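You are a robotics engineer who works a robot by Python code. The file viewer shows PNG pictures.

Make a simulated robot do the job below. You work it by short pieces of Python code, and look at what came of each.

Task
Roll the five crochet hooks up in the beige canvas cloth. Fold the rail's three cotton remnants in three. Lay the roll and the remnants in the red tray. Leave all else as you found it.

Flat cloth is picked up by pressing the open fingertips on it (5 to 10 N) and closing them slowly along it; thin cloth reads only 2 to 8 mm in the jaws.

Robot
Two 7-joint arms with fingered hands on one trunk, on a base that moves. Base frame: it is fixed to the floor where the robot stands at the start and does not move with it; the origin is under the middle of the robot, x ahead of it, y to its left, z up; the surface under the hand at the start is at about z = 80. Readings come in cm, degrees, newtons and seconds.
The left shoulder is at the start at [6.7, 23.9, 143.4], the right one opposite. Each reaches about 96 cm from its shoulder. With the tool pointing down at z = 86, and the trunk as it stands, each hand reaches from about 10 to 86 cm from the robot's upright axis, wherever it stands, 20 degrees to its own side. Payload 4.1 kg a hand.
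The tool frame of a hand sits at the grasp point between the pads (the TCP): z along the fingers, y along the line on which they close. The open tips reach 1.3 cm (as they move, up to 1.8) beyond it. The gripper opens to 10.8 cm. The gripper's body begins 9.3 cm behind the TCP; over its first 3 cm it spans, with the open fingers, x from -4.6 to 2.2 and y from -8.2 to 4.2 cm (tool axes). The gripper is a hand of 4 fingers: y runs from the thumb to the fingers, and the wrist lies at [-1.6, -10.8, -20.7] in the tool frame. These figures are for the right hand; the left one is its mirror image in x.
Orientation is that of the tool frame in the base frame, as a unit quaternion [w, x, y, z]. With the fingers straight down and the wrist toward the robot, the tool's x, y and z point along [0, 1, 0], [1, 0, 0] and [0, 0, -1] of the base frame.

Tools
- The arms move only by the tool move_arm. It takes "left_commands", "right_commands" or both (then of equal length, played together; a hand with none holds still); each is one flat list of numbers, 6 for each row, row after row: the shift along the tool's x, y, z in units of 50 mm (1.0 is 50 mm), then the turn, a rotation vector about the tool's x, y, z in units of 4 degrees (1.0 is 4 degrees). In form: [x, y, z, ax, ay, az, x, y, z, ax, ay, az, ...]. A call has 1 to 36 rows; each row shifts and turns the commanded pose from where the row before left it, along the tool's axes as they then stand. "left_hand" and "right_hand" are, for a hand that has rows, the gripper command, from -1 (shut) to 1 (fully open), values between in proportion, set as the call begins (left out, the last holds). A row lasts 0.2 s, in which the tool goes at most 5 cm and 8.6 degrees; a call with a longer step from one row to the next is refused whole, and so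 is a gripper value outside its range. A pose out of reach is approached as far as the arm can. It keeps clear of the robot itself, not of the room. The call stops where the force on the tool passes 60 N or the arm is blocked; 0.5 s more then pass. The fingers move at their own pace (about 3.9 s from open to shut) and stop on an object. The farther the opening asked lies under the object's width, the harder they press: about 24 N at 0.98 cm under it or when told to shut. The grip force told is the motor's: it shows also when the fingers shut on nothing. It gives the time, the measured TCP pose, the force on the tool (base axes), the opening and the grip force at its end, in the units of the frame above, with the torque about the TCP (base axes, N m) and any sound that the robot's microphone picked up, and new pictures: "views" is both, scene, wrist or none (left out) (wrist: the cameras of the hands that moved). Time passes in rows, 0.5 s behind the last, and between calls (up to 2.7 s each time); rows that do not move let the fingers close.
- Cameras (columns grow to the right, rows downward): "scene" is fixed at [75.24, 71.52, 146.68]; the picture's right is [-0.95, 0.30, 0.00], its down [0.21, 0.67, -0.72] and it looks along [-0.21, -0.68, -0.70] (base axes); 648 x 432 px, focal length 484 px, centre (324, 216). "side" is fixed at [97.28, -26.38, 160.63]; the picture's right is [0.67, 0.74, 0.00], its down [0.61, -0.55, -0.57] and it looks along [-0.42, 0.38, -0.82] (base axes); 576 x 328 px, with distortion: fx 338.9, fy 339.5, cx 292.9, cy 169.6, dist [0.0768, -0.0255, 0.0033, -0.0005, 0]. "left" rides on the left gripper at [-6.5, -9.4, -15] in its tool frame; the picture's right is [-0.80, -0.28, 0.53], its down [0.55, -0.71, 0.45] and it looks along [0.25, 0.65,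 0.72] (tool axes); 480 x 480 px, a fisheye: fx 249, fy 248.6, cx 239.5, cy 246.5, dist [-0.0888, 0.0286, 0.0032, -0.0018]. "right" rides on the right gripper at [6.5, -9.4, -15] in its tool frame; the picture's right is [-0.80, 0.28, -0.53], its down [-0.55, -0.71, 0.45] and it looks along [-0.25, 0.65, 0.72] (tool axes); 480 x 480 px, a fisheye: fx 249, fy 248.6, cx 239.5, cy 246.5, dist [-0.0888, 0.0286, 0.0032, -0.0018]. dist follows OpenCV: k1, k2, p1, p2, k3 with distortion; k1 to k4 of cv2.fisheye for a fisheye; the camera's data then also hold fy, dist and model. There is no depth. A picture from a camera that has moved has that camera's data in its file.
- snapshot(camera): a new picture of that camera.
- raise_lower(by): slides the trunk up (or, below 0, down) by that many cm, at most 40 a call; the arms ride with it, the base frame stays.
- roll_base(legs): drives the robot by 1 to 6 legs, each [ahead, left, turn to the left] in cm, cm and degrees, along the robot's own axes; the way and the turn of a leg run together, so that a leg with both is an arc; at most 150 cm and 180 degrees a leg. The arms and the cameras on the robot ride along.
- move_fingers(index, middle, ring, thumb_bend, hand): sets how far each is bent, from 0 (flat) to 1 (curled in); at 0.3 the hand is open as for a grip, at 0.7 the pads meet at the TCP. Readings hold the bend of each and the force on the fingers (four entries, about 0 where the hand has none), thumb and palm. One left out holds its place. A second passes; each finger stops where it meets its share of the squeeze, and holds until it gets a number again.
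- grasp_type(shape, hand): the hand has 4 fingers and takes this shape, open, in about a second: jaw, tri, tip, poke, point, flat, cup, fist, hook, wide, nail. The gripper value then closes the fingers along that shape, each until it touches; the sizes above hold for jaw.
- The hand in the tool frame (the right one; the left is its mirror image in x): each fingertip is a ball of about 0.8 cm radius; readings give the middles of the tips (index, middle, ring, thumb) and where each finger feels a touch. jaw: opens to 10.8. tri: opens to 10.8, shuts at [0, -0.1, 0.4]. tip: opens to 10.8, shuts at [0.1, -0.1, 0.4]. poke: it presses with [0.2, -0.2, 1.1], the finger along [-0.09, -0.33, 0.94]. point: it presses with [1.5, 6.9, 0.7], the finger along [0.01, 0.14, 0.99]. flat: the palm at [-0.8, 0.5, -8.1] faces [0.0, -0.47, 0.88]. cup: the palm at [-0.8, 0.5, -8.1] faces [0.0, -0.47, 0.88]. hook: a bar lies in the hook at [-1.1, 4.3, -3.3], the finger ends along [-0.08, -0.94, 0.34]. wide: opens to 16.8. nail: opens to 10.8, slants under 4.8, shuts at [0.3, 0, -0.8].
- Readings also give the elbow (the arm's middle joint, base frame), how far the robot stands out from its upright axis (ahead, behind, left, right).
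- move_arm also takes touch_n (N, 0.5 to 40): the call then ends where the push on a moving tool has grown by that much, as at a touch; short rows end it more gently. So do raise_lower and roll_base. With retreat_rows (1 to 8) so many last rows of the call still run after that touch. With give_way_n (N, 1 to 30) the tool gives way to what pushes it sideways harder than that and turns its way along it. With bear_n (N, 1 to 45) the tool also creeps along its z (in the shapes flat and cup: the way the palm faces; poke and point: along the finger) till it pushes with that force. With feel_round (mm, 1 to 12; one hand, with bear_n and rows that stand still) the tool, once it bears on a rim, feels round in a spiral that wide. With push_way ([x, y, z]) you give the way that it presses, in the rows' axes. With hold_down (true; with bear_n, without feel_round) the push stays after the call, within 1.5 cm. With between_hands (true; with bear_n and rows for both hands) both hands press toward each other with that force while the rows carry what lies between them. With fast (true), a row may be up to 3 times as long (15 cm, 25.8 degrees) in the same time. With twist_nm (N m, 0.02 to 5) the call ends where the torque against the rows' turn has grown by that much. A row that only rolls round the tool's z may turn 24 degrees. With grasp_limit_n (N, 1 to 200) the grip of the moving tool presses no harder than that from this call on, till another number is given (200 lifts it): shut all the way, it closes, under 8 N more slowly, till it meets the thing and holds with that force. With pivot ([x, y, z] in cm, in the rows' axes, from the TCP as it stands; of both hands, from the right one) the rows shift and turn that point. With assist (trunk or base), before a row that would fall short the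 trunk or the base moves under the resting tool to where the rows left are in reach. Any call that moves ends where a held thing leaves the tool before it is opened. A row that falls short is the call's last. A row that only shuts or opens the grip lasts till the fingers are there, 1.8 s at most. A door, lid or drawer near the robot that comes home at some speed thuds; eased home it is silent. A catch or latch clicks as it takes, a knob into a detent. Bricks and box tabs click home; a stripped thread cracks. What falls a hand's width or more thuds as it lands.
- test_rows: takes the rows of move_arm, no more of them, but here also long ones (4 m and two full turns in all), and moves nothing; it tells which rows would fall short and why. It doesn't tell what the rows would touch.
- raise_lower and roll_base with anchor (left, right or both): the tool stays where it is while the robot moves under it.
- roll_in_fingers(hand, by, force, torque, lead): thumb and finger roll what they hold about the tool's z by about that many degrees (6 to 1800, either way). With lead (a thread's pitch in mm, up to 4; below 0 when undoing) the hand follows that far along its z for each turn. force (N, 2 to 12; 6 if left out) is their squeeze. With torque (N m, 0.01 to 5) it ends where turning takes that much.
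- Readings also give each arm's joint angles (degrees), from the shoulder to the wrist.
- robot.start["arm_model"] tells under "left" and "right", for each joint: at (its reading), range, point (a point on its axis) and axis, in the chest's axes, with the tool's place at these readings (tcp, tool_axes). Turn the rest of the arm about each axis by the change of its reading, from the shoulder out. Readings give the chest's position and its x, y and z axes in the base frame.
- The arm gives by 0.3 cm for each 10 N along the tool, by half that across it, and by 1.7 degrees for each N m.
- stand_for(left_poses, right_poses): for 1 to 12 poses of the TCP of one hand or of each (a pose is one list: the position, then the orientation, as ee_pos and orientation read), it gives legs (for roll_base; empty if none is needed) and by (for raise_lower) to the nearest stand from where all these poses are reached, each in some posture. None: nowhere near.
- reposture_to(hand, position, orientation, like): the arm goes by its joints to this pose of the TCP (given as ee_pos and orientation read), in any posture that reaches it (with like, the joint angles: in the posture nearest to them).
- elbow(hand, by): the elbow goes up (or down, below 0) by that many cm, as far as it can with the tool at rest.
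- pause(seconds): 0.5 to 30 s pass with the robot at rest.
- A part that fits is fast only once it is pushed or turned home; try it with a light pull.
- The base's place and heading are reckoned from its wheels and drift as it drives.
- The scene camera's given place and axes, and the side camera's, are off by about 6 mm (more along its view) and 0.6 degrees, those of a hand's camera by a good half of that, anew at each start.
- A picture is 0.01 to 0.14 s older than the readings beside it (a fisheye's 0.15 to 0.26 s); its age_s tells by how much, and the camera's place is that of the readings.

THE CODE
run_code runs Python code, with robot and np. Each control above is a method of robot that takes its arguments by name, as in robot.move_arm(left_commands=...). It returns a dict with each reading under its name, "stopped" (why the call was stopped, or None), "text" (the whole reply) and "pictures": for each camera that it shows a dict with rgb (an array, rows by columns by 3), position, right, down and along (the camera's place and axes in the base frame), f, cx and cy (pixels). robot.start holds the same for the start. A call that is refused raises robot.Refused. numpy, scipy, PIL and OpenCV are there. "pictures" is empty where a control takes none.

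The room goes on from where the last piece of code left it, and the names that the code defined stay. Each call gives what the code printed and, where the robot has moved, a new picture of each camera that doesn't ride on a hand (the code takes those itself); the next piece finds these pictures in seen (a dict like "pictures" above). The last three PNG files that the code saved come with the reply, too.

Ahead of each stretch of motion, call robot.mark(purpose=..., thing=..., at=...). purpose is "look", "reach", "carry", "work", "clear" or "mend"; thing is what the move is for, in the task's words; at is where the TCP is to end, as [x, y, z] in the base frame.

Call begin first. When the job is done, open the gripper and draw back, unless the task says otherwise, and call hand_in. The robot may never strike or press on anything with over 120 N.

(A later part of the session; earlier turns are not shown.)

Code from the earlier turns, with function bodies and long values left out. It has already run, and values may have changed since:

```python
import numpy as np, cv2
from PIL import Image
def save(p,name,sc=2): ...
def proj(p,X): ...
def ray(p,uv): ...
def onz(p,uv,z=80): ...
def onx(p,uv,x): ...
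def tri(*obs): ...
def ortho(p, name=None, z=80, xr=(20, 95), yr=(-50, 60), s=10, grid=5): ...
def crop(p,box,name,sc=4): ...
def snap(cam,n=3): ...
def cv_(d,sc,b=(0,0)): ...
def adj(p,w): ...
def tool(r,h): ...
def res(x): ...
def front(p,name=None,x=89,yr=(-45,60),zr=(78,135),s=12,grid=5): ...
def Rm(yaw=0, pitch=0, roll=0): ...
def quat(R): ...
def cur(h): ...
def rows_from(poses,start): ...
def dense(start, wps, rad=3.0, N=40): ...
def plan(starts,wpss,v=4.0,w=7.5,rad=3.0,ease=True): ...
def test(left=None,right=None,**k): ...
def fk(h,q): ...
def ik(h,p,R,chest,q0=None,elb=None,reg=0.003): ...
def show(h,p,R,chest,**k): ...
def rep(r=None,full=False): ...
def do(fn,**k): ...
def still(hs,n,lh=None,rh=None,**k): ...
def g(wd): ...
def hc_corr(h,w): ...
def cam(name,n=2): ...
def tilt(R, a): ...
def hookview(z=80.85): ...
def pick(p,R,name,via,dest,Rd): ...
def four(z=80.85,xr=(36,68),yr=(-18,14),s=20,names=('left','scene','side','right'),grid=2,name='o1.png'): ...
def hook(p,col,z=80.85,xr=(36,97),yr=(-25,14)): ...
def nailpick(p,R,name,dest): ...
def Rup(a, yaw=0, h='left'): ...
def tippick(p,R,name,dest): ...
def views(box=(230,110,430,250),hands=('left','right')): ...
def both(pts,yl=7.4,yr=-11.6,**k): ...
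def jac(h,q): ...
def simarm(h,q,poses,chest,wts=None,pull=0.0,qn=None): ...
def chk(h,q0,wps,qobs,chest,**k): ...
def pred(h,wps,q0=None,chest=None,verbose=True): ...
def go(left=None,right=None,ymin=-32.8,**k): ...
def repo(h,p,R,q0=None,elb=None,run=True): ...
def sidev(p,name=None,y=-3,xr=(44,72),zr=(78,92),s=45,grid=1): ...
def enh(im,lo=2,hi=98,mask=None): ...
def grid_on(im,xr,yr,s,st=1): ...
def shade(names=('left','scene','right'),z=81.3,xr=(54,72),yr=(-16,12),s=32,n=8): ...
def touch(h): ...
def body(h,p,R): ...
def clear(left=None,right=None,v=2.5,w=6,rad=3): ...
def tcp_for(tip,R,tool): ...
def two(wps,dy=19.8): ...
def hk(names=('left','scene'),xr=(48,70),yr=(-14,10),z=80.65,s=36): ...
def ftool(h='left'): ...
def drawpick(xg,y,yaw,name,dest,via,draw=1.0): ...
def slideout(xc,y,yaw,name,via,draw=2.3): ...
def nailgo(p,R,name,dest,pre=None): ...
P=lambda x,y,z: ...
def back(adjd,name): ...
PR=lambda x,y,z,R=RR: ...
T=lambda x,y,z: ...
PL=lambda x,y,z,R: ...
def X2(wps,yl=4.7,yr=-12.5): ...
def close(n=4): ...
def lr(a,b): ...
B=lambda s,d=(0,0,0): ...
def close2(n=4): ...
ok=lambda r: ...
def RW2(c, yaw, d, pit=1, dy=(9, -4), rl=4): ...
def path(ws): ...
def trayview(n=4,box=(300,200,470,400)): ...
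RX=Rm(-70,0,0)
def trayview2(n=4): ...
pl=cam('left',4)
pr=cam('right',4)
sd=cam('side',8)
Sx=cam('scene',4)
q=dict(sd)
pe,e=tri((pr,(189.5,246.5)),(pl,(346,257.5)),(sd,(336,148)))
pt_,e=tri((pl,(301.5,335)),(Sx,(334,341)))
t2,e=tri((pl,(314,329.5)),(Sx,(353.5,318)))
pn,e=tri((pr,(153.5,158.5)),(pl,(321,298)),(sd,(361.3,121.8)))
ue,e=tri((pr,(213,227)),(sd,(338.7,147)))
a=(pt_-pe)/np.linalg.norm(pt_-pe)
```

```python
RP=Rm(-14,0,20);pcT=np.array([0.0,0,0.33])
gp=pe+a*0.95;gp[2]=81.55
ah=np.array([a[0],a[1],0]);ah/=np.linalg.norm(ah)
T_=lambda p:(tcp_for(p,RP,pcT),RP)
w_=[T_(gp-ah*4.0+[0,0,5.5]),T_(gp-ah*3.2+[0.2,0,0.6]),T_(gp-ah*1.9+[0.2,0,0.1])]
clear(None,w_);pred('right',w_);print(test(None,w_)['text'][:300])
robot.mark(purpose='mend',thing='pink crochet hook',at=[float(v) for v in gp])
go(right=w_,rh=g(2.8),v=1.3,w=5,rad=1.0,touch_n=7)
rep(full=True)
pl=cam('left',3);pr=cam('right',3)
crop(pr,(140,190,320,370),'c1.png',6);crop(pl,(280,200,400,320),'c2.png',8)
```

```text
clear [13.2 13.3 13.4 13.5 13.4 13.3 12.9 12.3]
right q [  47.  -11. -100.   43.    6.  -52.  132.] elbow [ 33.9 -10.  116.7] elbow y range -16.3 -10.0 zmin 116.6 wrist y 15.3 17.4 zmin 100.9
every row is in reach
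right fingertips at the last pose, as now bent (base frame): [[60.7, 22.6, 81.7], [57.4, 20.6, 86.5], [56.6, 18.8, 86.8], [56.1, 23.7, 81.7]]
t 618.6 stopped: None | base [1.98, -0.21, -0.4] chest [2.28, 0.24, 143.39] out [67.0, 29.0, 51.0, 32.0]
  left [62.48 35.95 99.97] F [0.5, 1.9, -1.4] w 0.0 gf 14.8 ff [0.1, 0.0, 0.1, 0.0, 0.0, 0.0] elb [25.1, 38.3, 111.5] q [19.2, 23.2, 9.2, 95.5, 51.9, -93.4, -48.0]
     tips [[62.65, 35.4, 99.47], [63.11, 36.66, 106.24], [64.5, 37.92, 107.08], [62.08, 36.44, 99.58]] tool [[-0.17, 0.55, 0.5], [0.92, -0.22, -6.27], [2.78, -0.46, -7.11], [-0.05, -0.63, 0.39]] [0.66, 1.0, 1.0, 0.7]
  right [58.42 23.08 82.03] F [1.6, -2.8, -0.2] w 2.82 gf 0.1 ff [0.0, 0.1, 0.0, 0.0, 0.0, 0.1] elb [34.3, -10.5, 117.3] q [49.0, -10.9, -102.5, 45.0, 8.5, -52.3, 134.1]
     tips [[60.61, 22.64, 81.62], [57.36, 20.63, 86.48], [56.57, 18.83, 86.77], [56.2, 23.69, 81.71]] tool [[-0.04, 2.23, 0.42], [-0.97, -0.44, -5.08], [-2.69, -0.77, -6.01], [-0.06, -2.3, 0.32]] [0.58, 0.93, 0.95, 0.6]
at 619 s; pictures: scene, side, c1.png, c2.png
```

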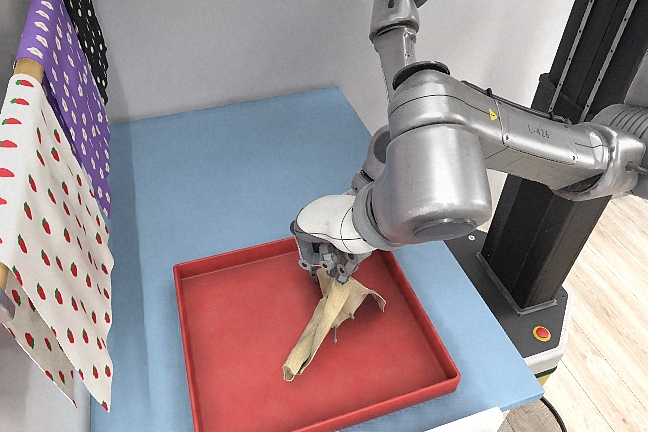

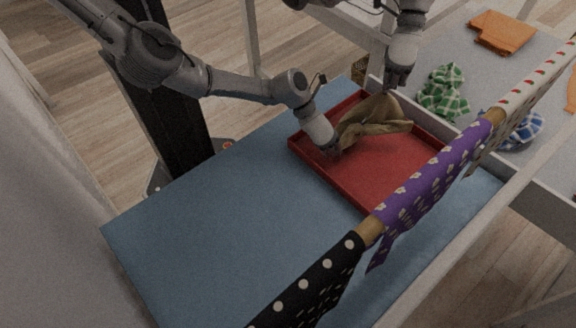

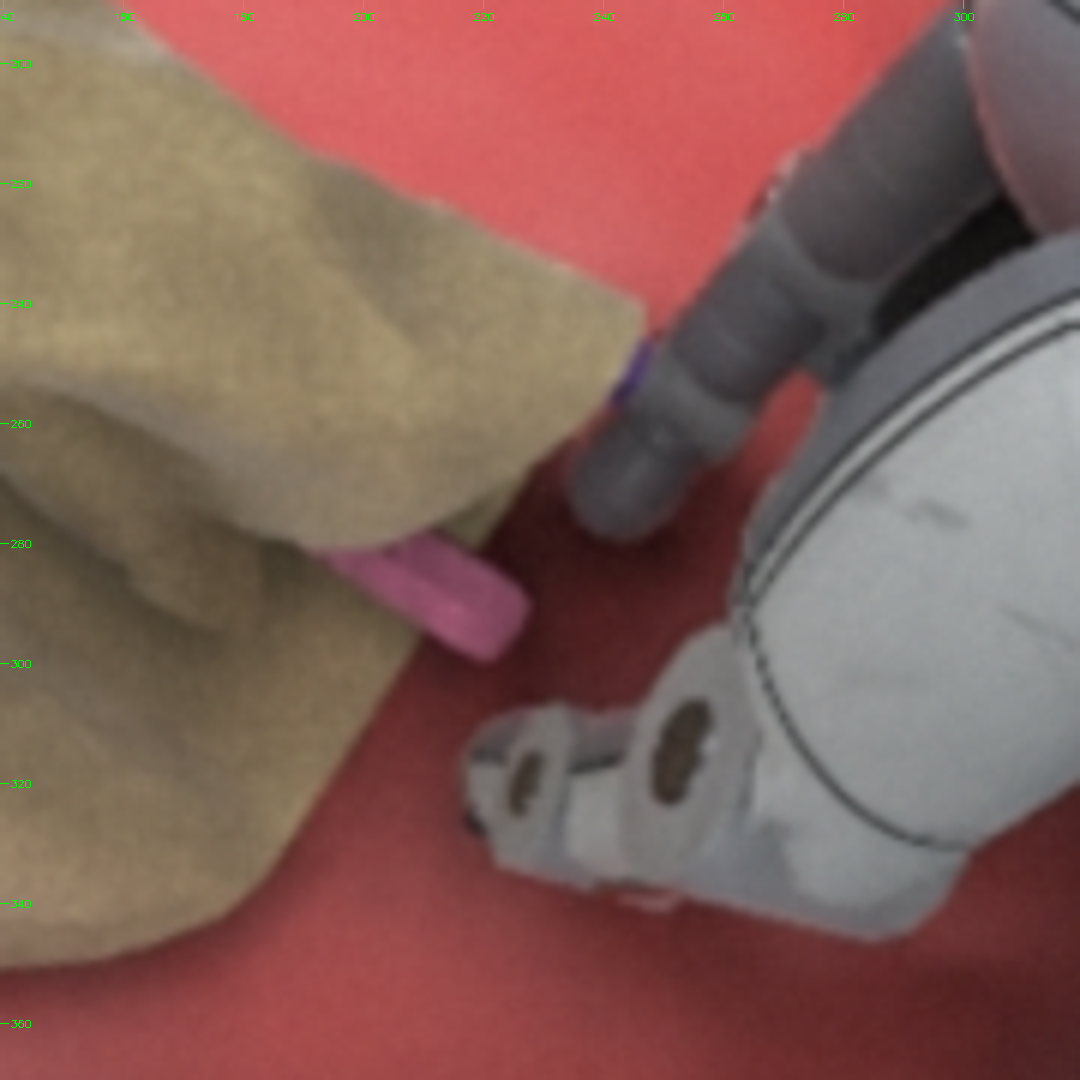

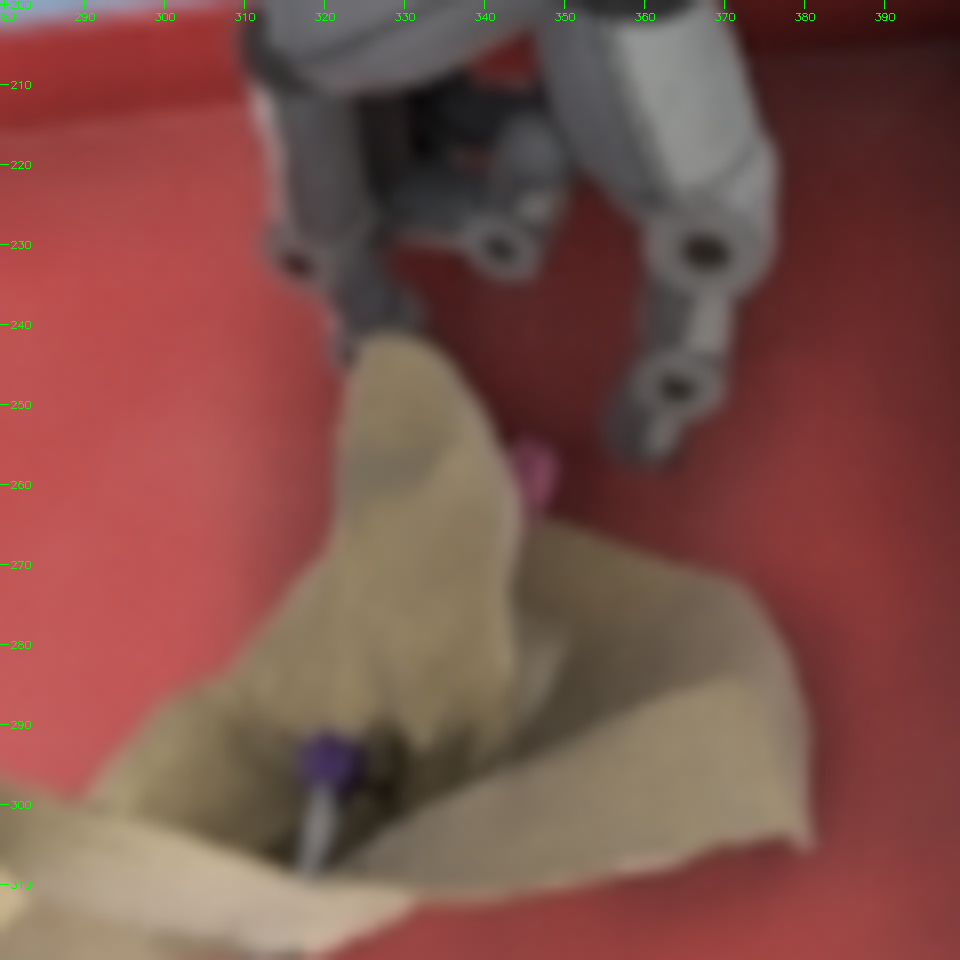

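```python
pe,e=tri((pr,(222.5,294)),(pl,(346,258.5)));print(pe,e)
gp=pe+a*0.55;gp[2]=81.45
go(right=[T_(gp)],v=0.5,ease=False,touch_n=7)
still(['right'],2,rh=-1,grasp_limit_n=7)
rep(full=True);touch('right')
pl=cam('left',3);pr=cam('right',3)
crop(pr,(140,190,320,370),'c1.png',6);crop(pl,(280,200,400,320),'c2.png',8)
```

```text
[58.62 24.18 81.05] [0.0, 0.0]
   > right_touch: [-, -, -, [-0.78, -2.35, 1.19]]
   > right_touch: [[-0.04, 0.43, 0.54], -, -, [0.06, -0.85, 0.68]]
t 622.5 stopped: None | base [1.98, -0.21, -0.4] chest [2.24, 0.2, 143.38] out [67.0, 29.0, 51.0, 32.0]
  left [ 62.48  35.93 100.01] F [-0.1, 1.8, -0.9] w 0.0 gf 15.0 ff [0.0, 0.1, 0.0, 0.0, 0.0, 0.0] elb [25.1, 38.3, 111.5] q [19.3, 23.2, 9.2, 95.5, 52.0, -93.4, -48.0]
     tips [[62.56, 35.46, 99.57], [63.11, 36.64, 106.28], [64.5, 37.9, 107.12], [62.07, 36.45, 99.6]] tool [[-0.2, 0.43, 0.44], [0.92, -0.22, -6.27], [2.78, -0.46, -7.11], [-0.04, -0.66, 0.41]] [0.69, 1.0, 1.0, 0.7]
  right [58.83 24.67 81.94] F [1.4, 0.0, 5.6] w 0.04 gf 7.0 ff [9.3, 0.0, 0.0, 0.0, 8.3, 0.0] elb [35.3, -7.6, 119.9] q [55.9, -15.0, -117.2, 40.8, 20.9, -48.1, 142.8]
     tips [[59.73, 24.68, 81.5], [57.73, 21.89, 86.93], [57.01, 20.08, 87.2], [57.41, 25.22, 81.56]] tool [[0.06, 0.87, 0.49], [-1.06, -0.39, -5.71], [-2.78, -0.65, -6.63], [0.05, -1.51, 0.42]] [0.66, 0.97, 0.99, 0.68]
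right touch [('idx', [59.28, 24.71, 81.42]), ('thumb', [58.08, 25.16, 81.32])] [9.3, 0.0, 0.0, 0.0, 8.3, 0.0]
at 623 s; pictures: scene, side, c1.png, c2.png
```

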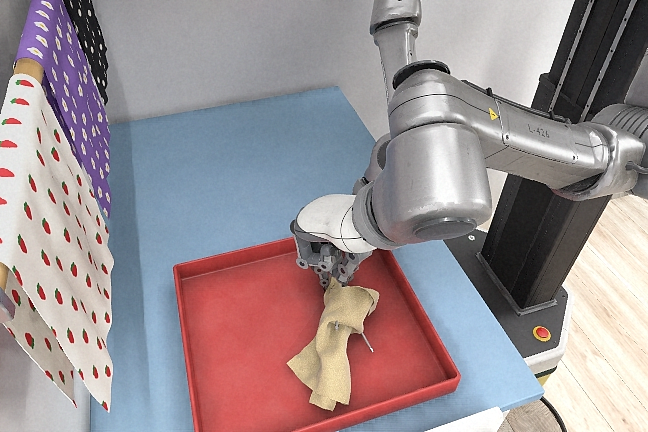

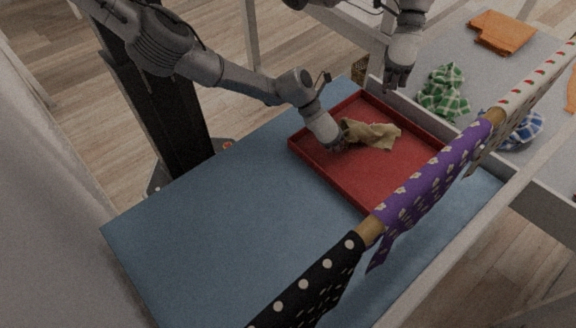

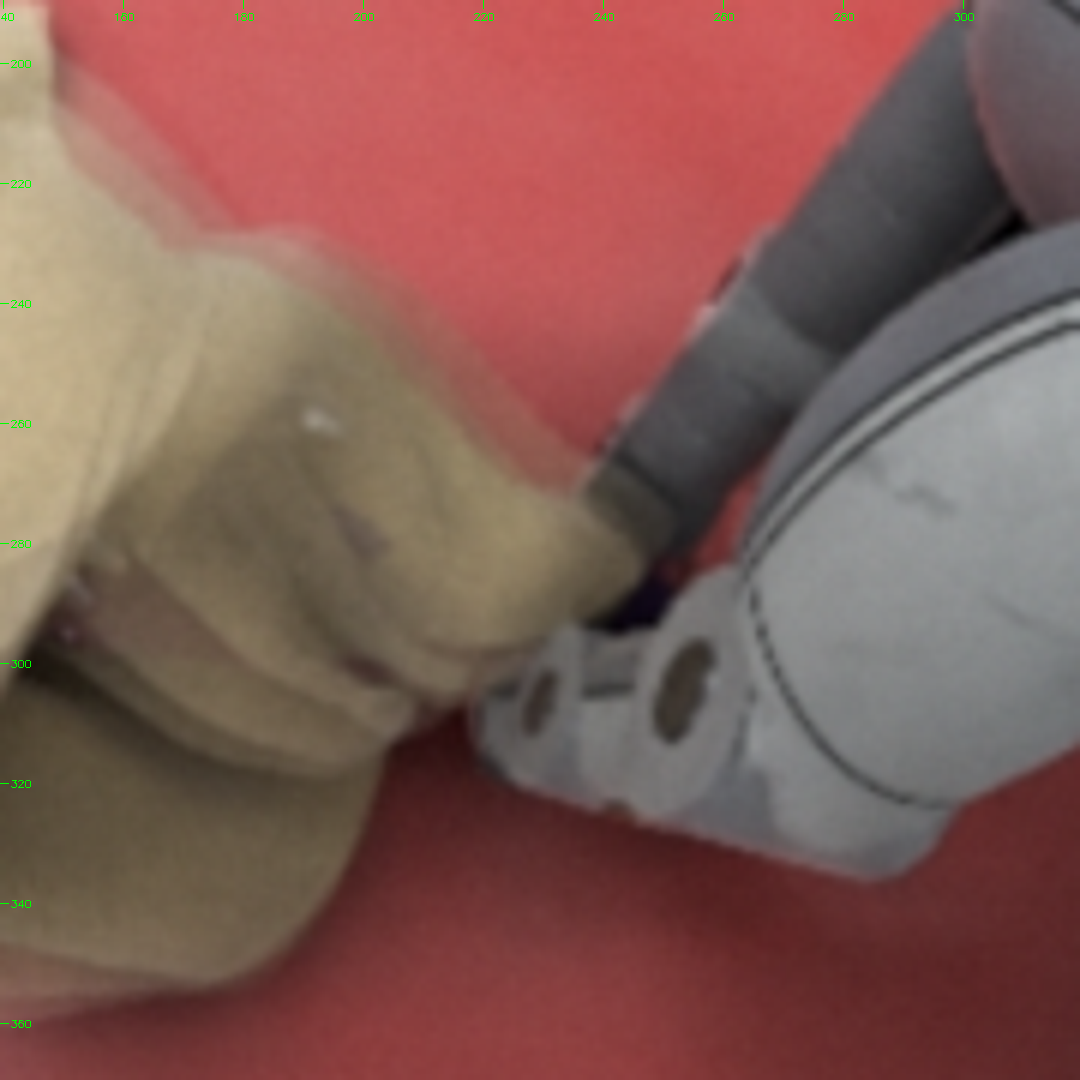

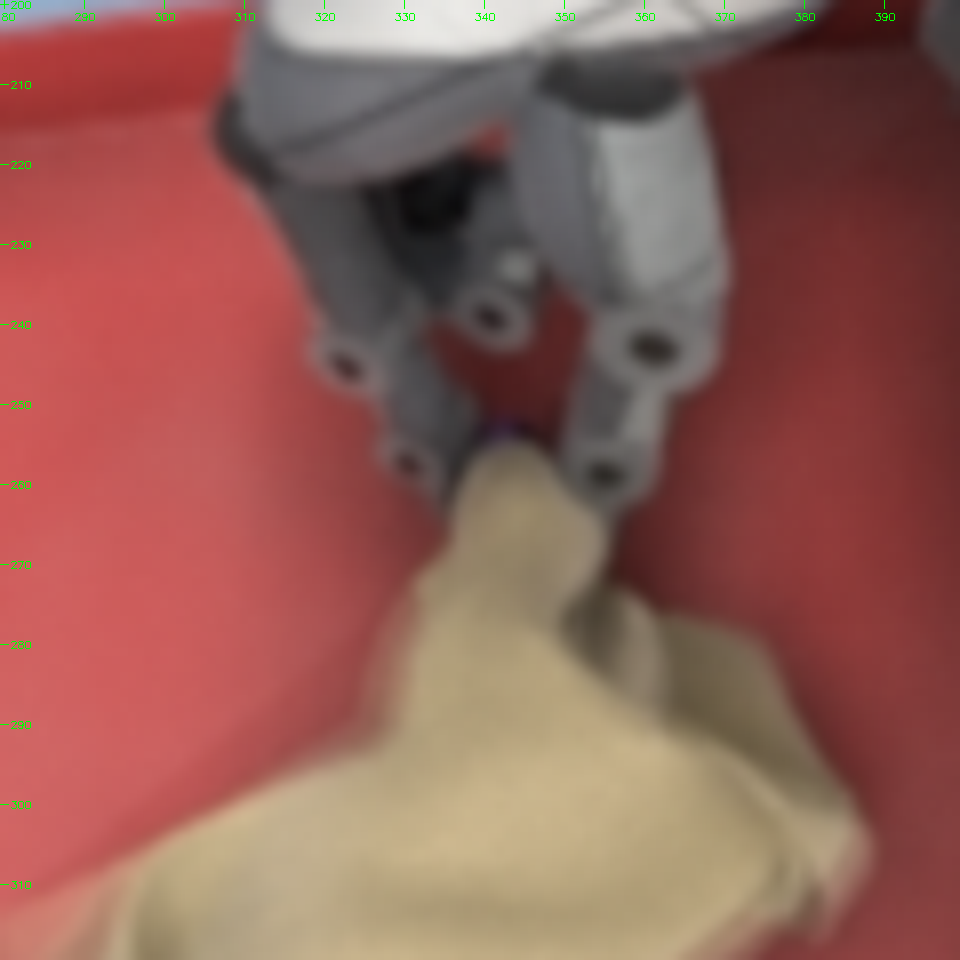

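```python
import linecache
pl,pr,sd,Sx=trayview2();rep(full=True)
```

```text
t 622.5 stopped: None | base [1.98, -0.21, -0.4] chest [2.24, 0.2, 143.38] out [67.0, 29.0, 51.0, 32.0]
  left [ 62.48  35.93 100.01] F [-0.1, 1.8, -0.9] w 0.0 gf 15.0 ff [0.0, 0.1, 0.0, 0.0, 0.0, 0.0] elb [25.1, 38.3, 111.5] q [19.3, 23.2, 9.2, 95.5, 52.0, -93.4, -48.0]
     tips [[62.56, 35.46, 99.57], [63.11, 36.64, 106.28], [64.5, 37.9, 107.12], [62.07, 36.45, 99.6]] tool [[-0.2, 0.43, 0.44], [0.92, -0.22, -6.27], [2.78, -0.46, -7.11], [-0.04, -0.66, 0.41]] [0.69, 1.0, 1.0, 0.7]
  right [58.83 24.67 81.94] F [1.4, 0.0, 5.6] w 0.04 gf 7.0 ff [9.3, 0.0, 0.0, 0.0, 8.3, 0.0] elb [35.3, -7.6, 119.9] q [55.9, -15.0, -117.2, 40.8, 20.9, -48.1, 142.8]
     tips [[59.73, 24.68, 81.5], [57.73, 21.89, 86.93], [57.01, 20.08, 87.2], [57.41, 25.22, 81.56]] tool [[0.06, 0.87, 0.49], [-1.06, -0.39, -5.71], [-2.78, -0.65, -6.63], [0.05, -1.51, 0.42]] [0.66, 0.97, 0.99, 0.68]
at 627 s; pictures: l.png, c2.png, c1.png
```

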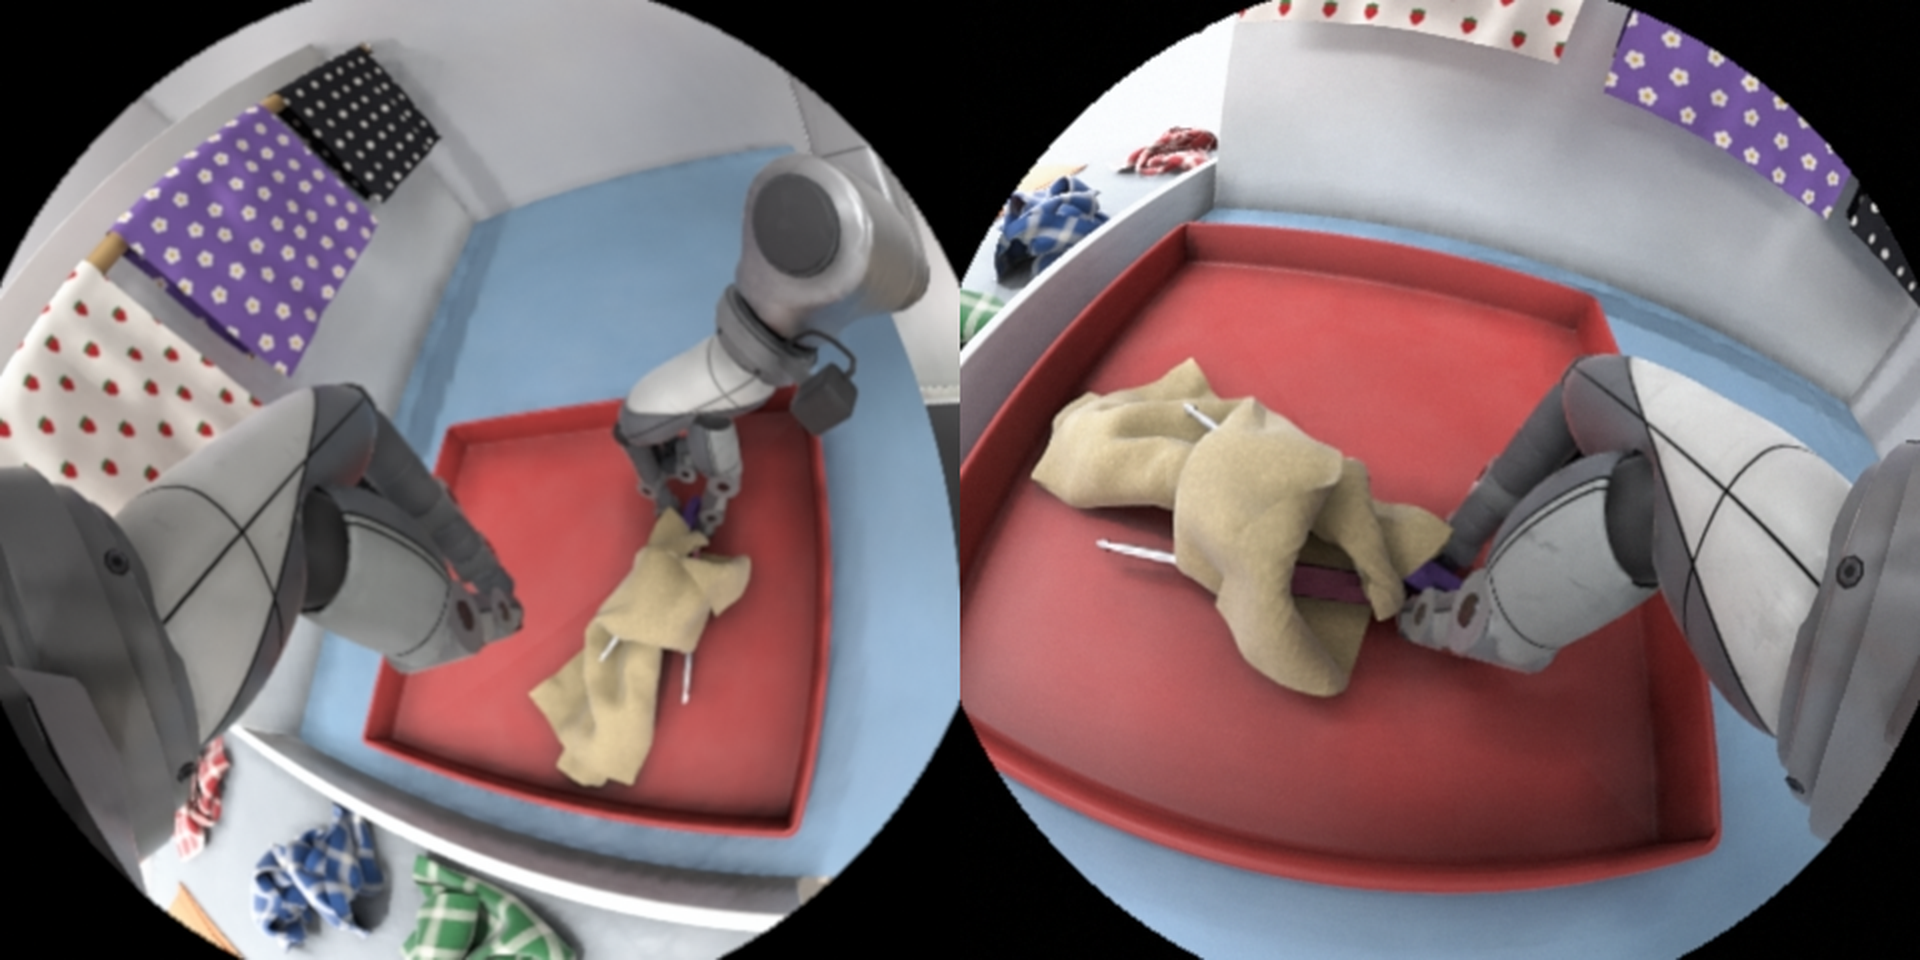

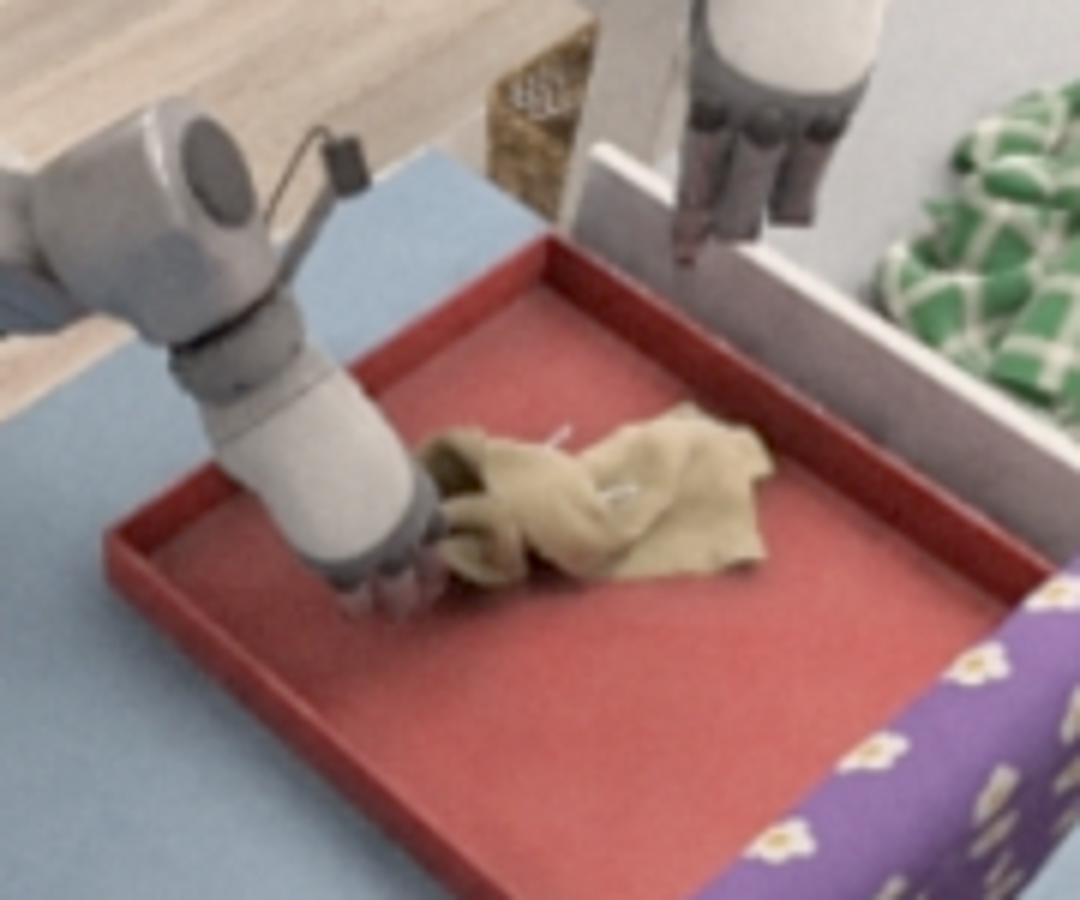

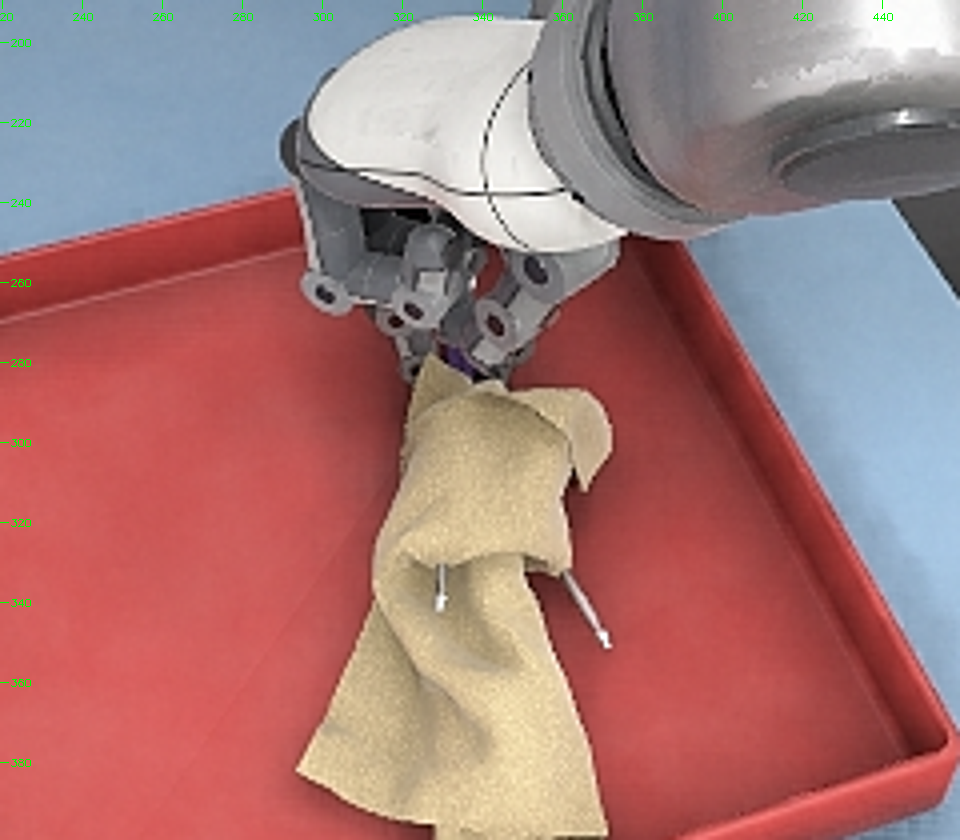

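```python
pl=cam('left',6);pr=cam('right',6);Sx=cam('scene',6)
crop(pl,(240,230,410,420),'a.png',6);crop(pr,(20,150,260,370),'b.png',5);save(Sx,'c.png',2)
```

```text
at 631 s; pictures: a.png, b.png, c.png
```

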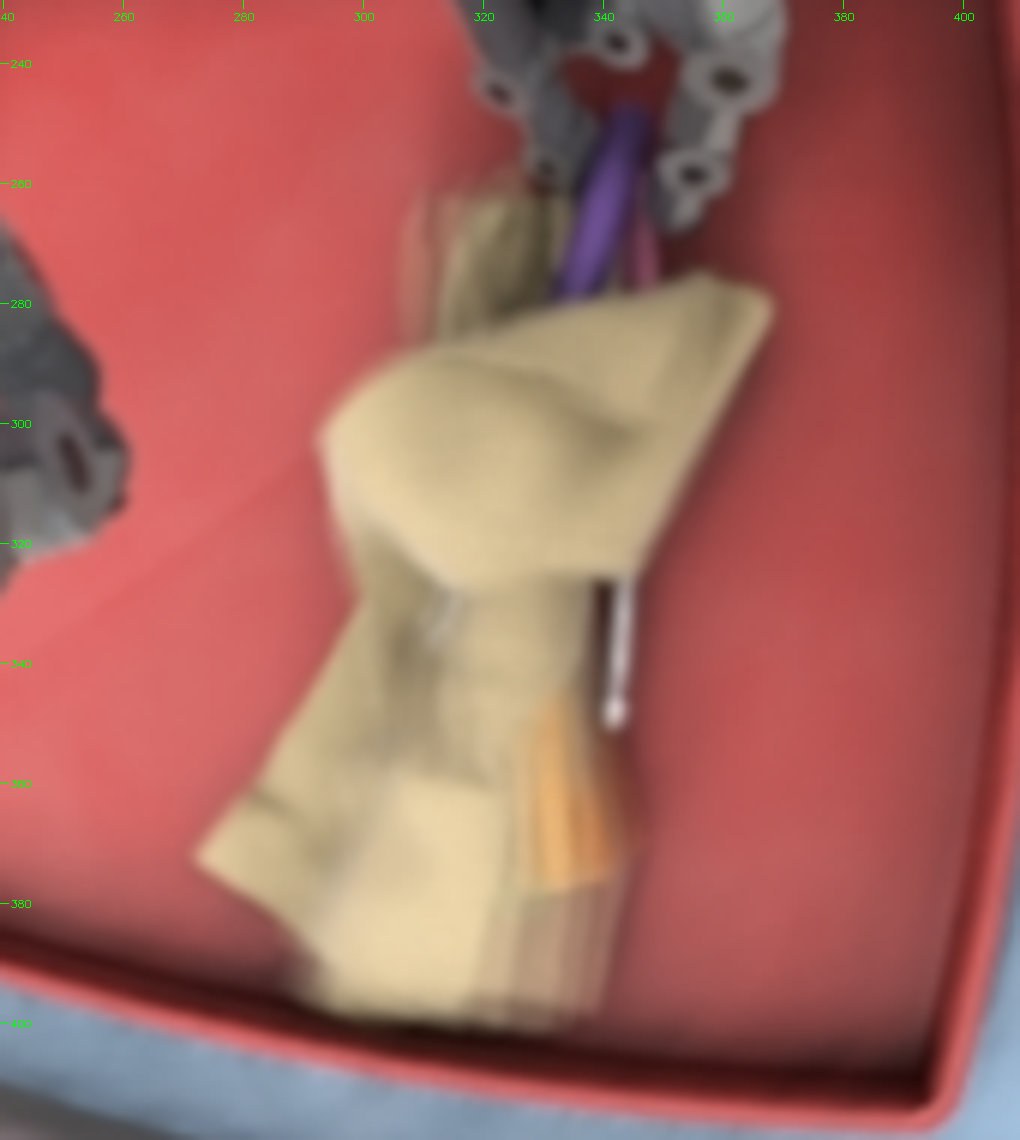

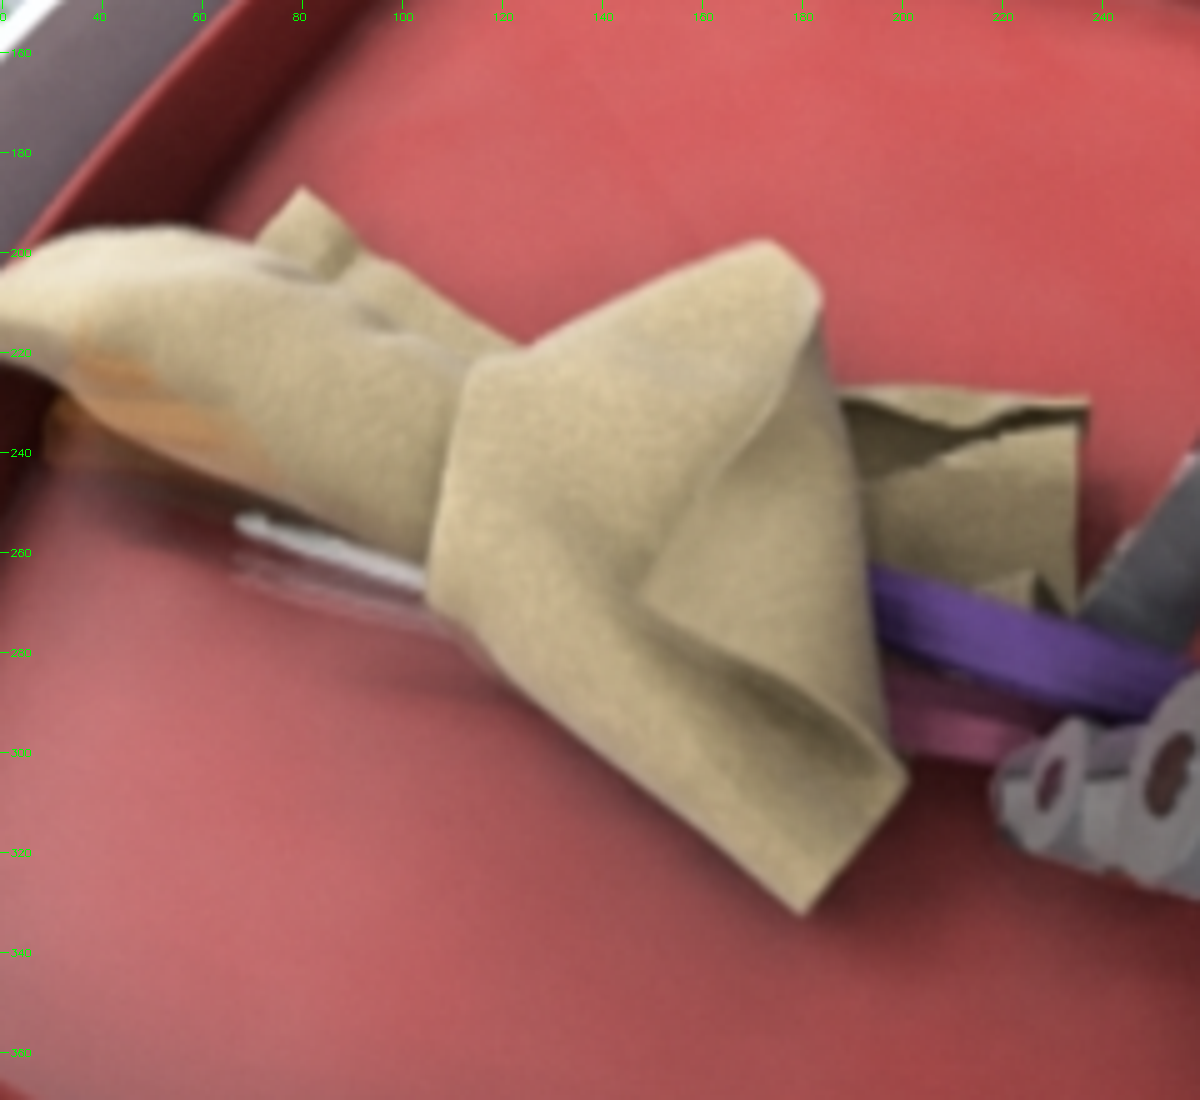

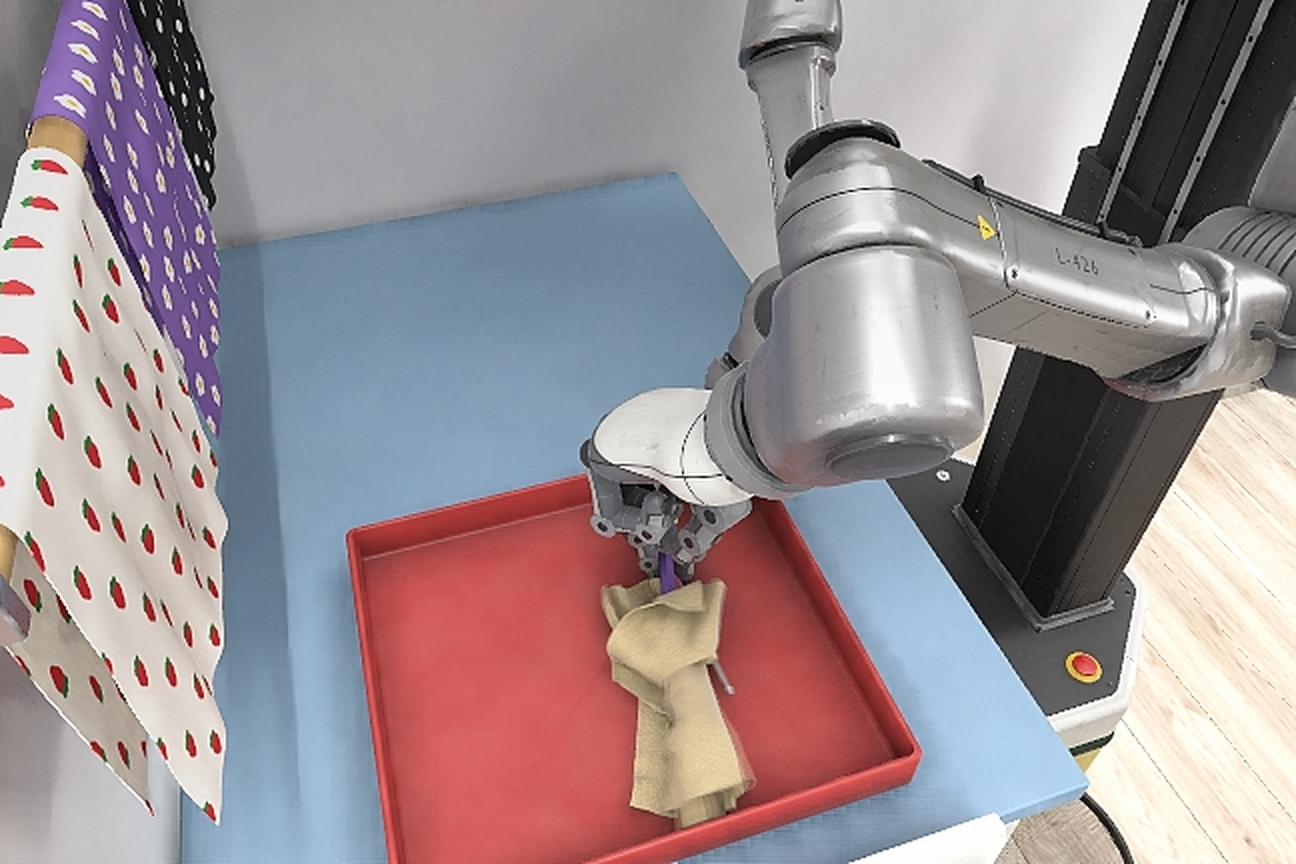

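```python
fr=[]
for i in range(4):
    a=cam('left',1);b=cam('right',1);c=cam('scene',1)
    fr.append(np.vstack([cv2.resize(a['rgb'][230:420,240:410],(476,532),interpolation=cv2.INTER_CUBIC),cv2.resize(b['rgb'][150:370,0:260],(476,403),interpolation=cv2.INTER_CUBIC),cv2.resize(c['rgb'][270:432,270:410],(476,551),interpolation=cv2.INTER_CUBIC)]))
Image.fromarray(np.hstack(fr)).save('a.png')
```

```text
at 635 s; pictures: a.png
```

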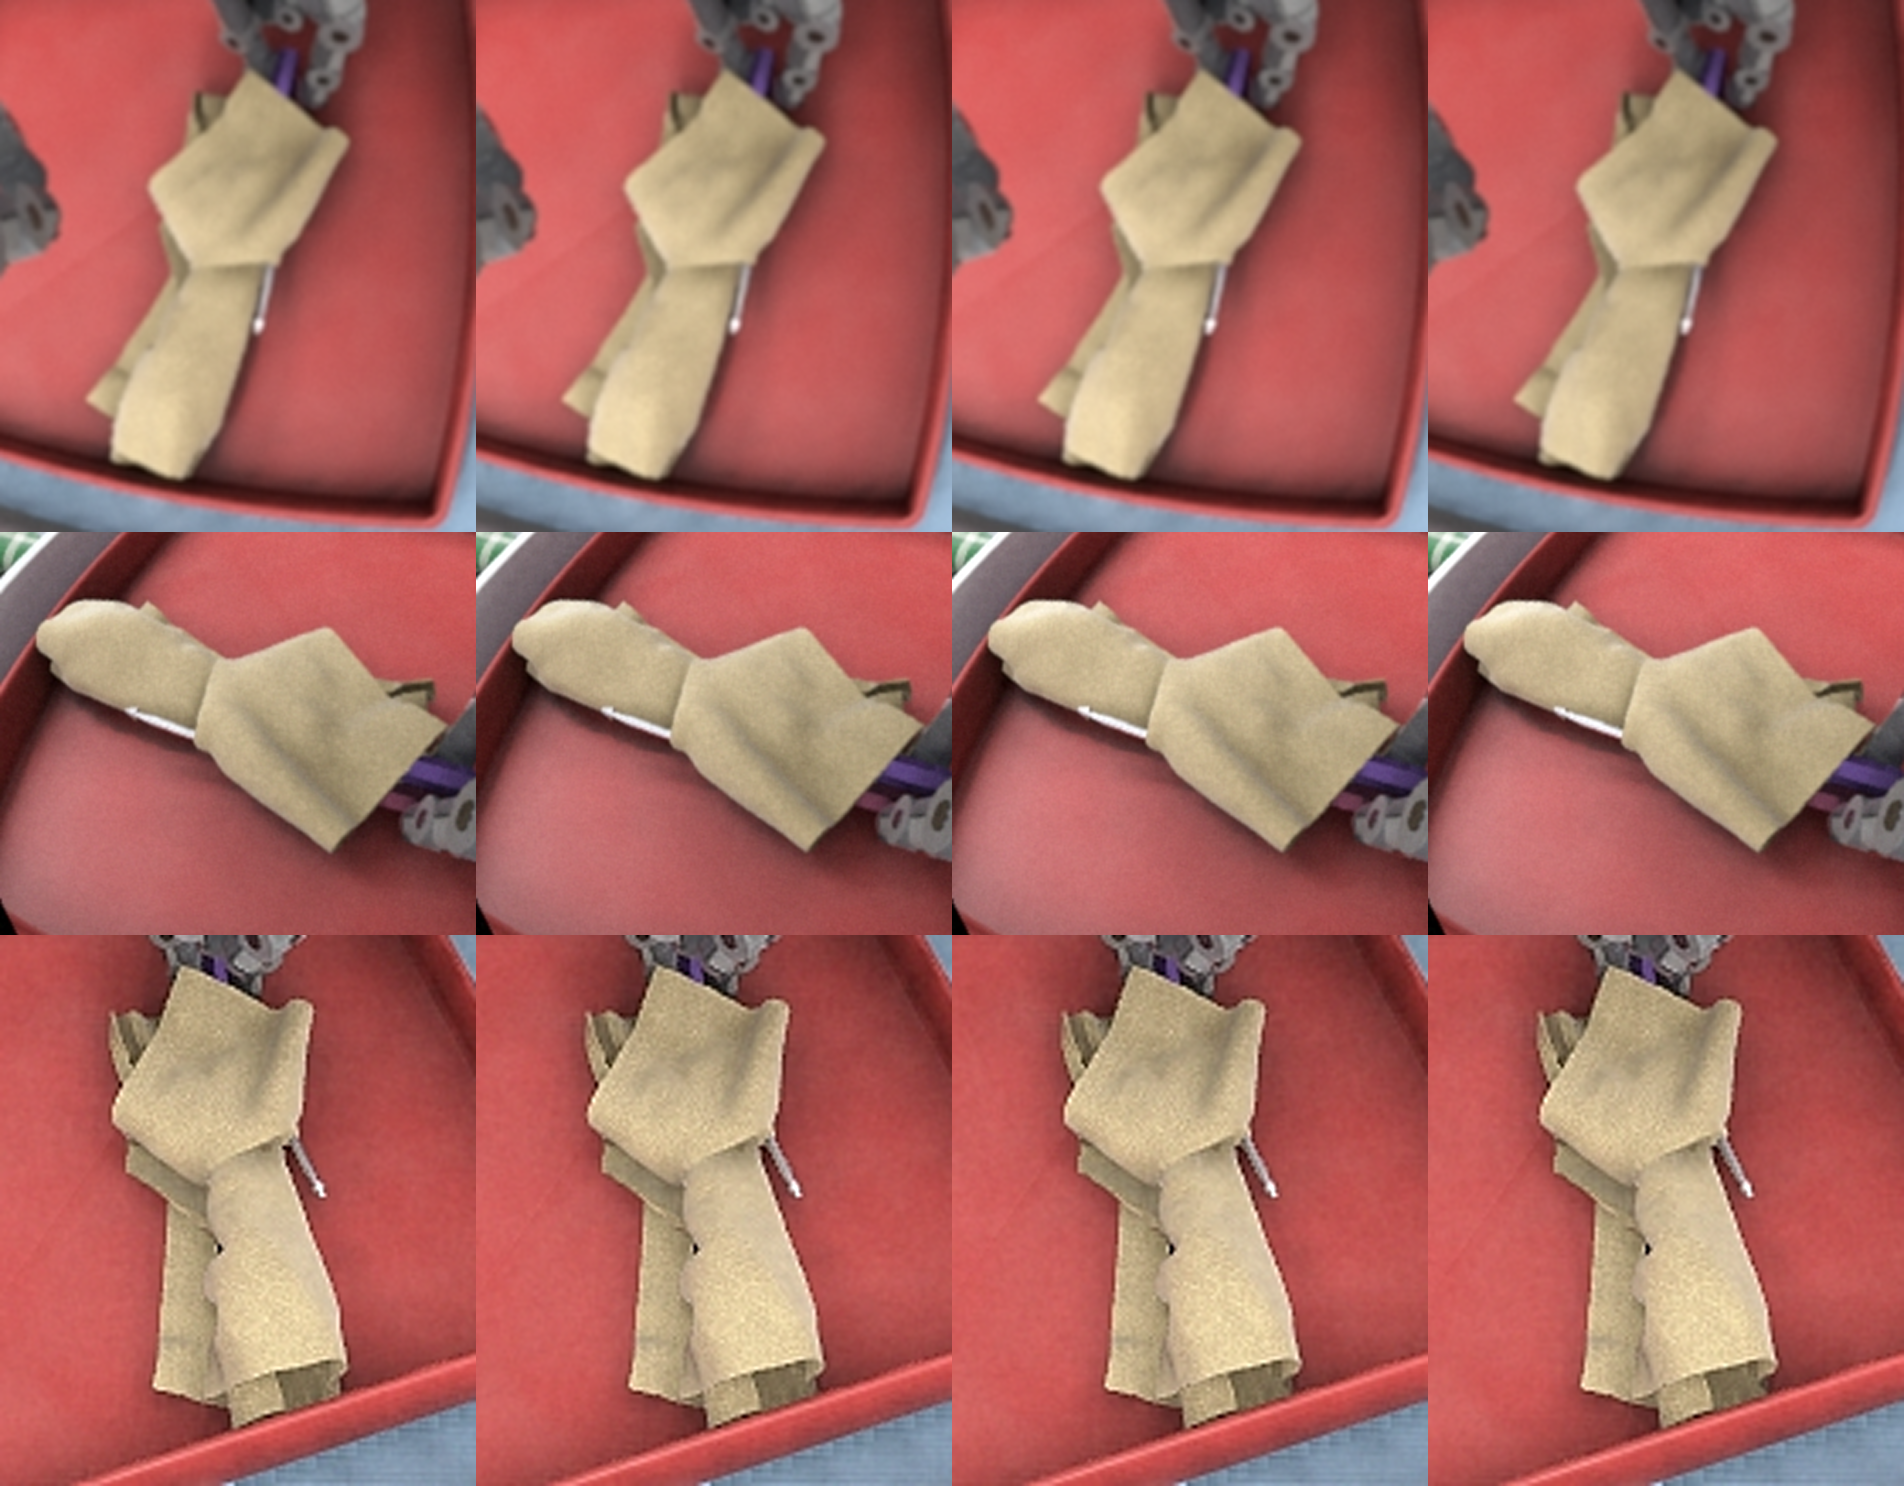

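```python
pl=cam('left',4);pr=cam('right',4);Sx=cam('scene',4);sd=cam('side',6)
crop(pl,(250,230,390,420),'a.png',6);crop(pr,(0,170,270,340),'b.png',5);crop(Sx,(280,265,390,425),'c.png',7)
```

```text
at 639 s; pictures: a.png, b.png, c.png
```

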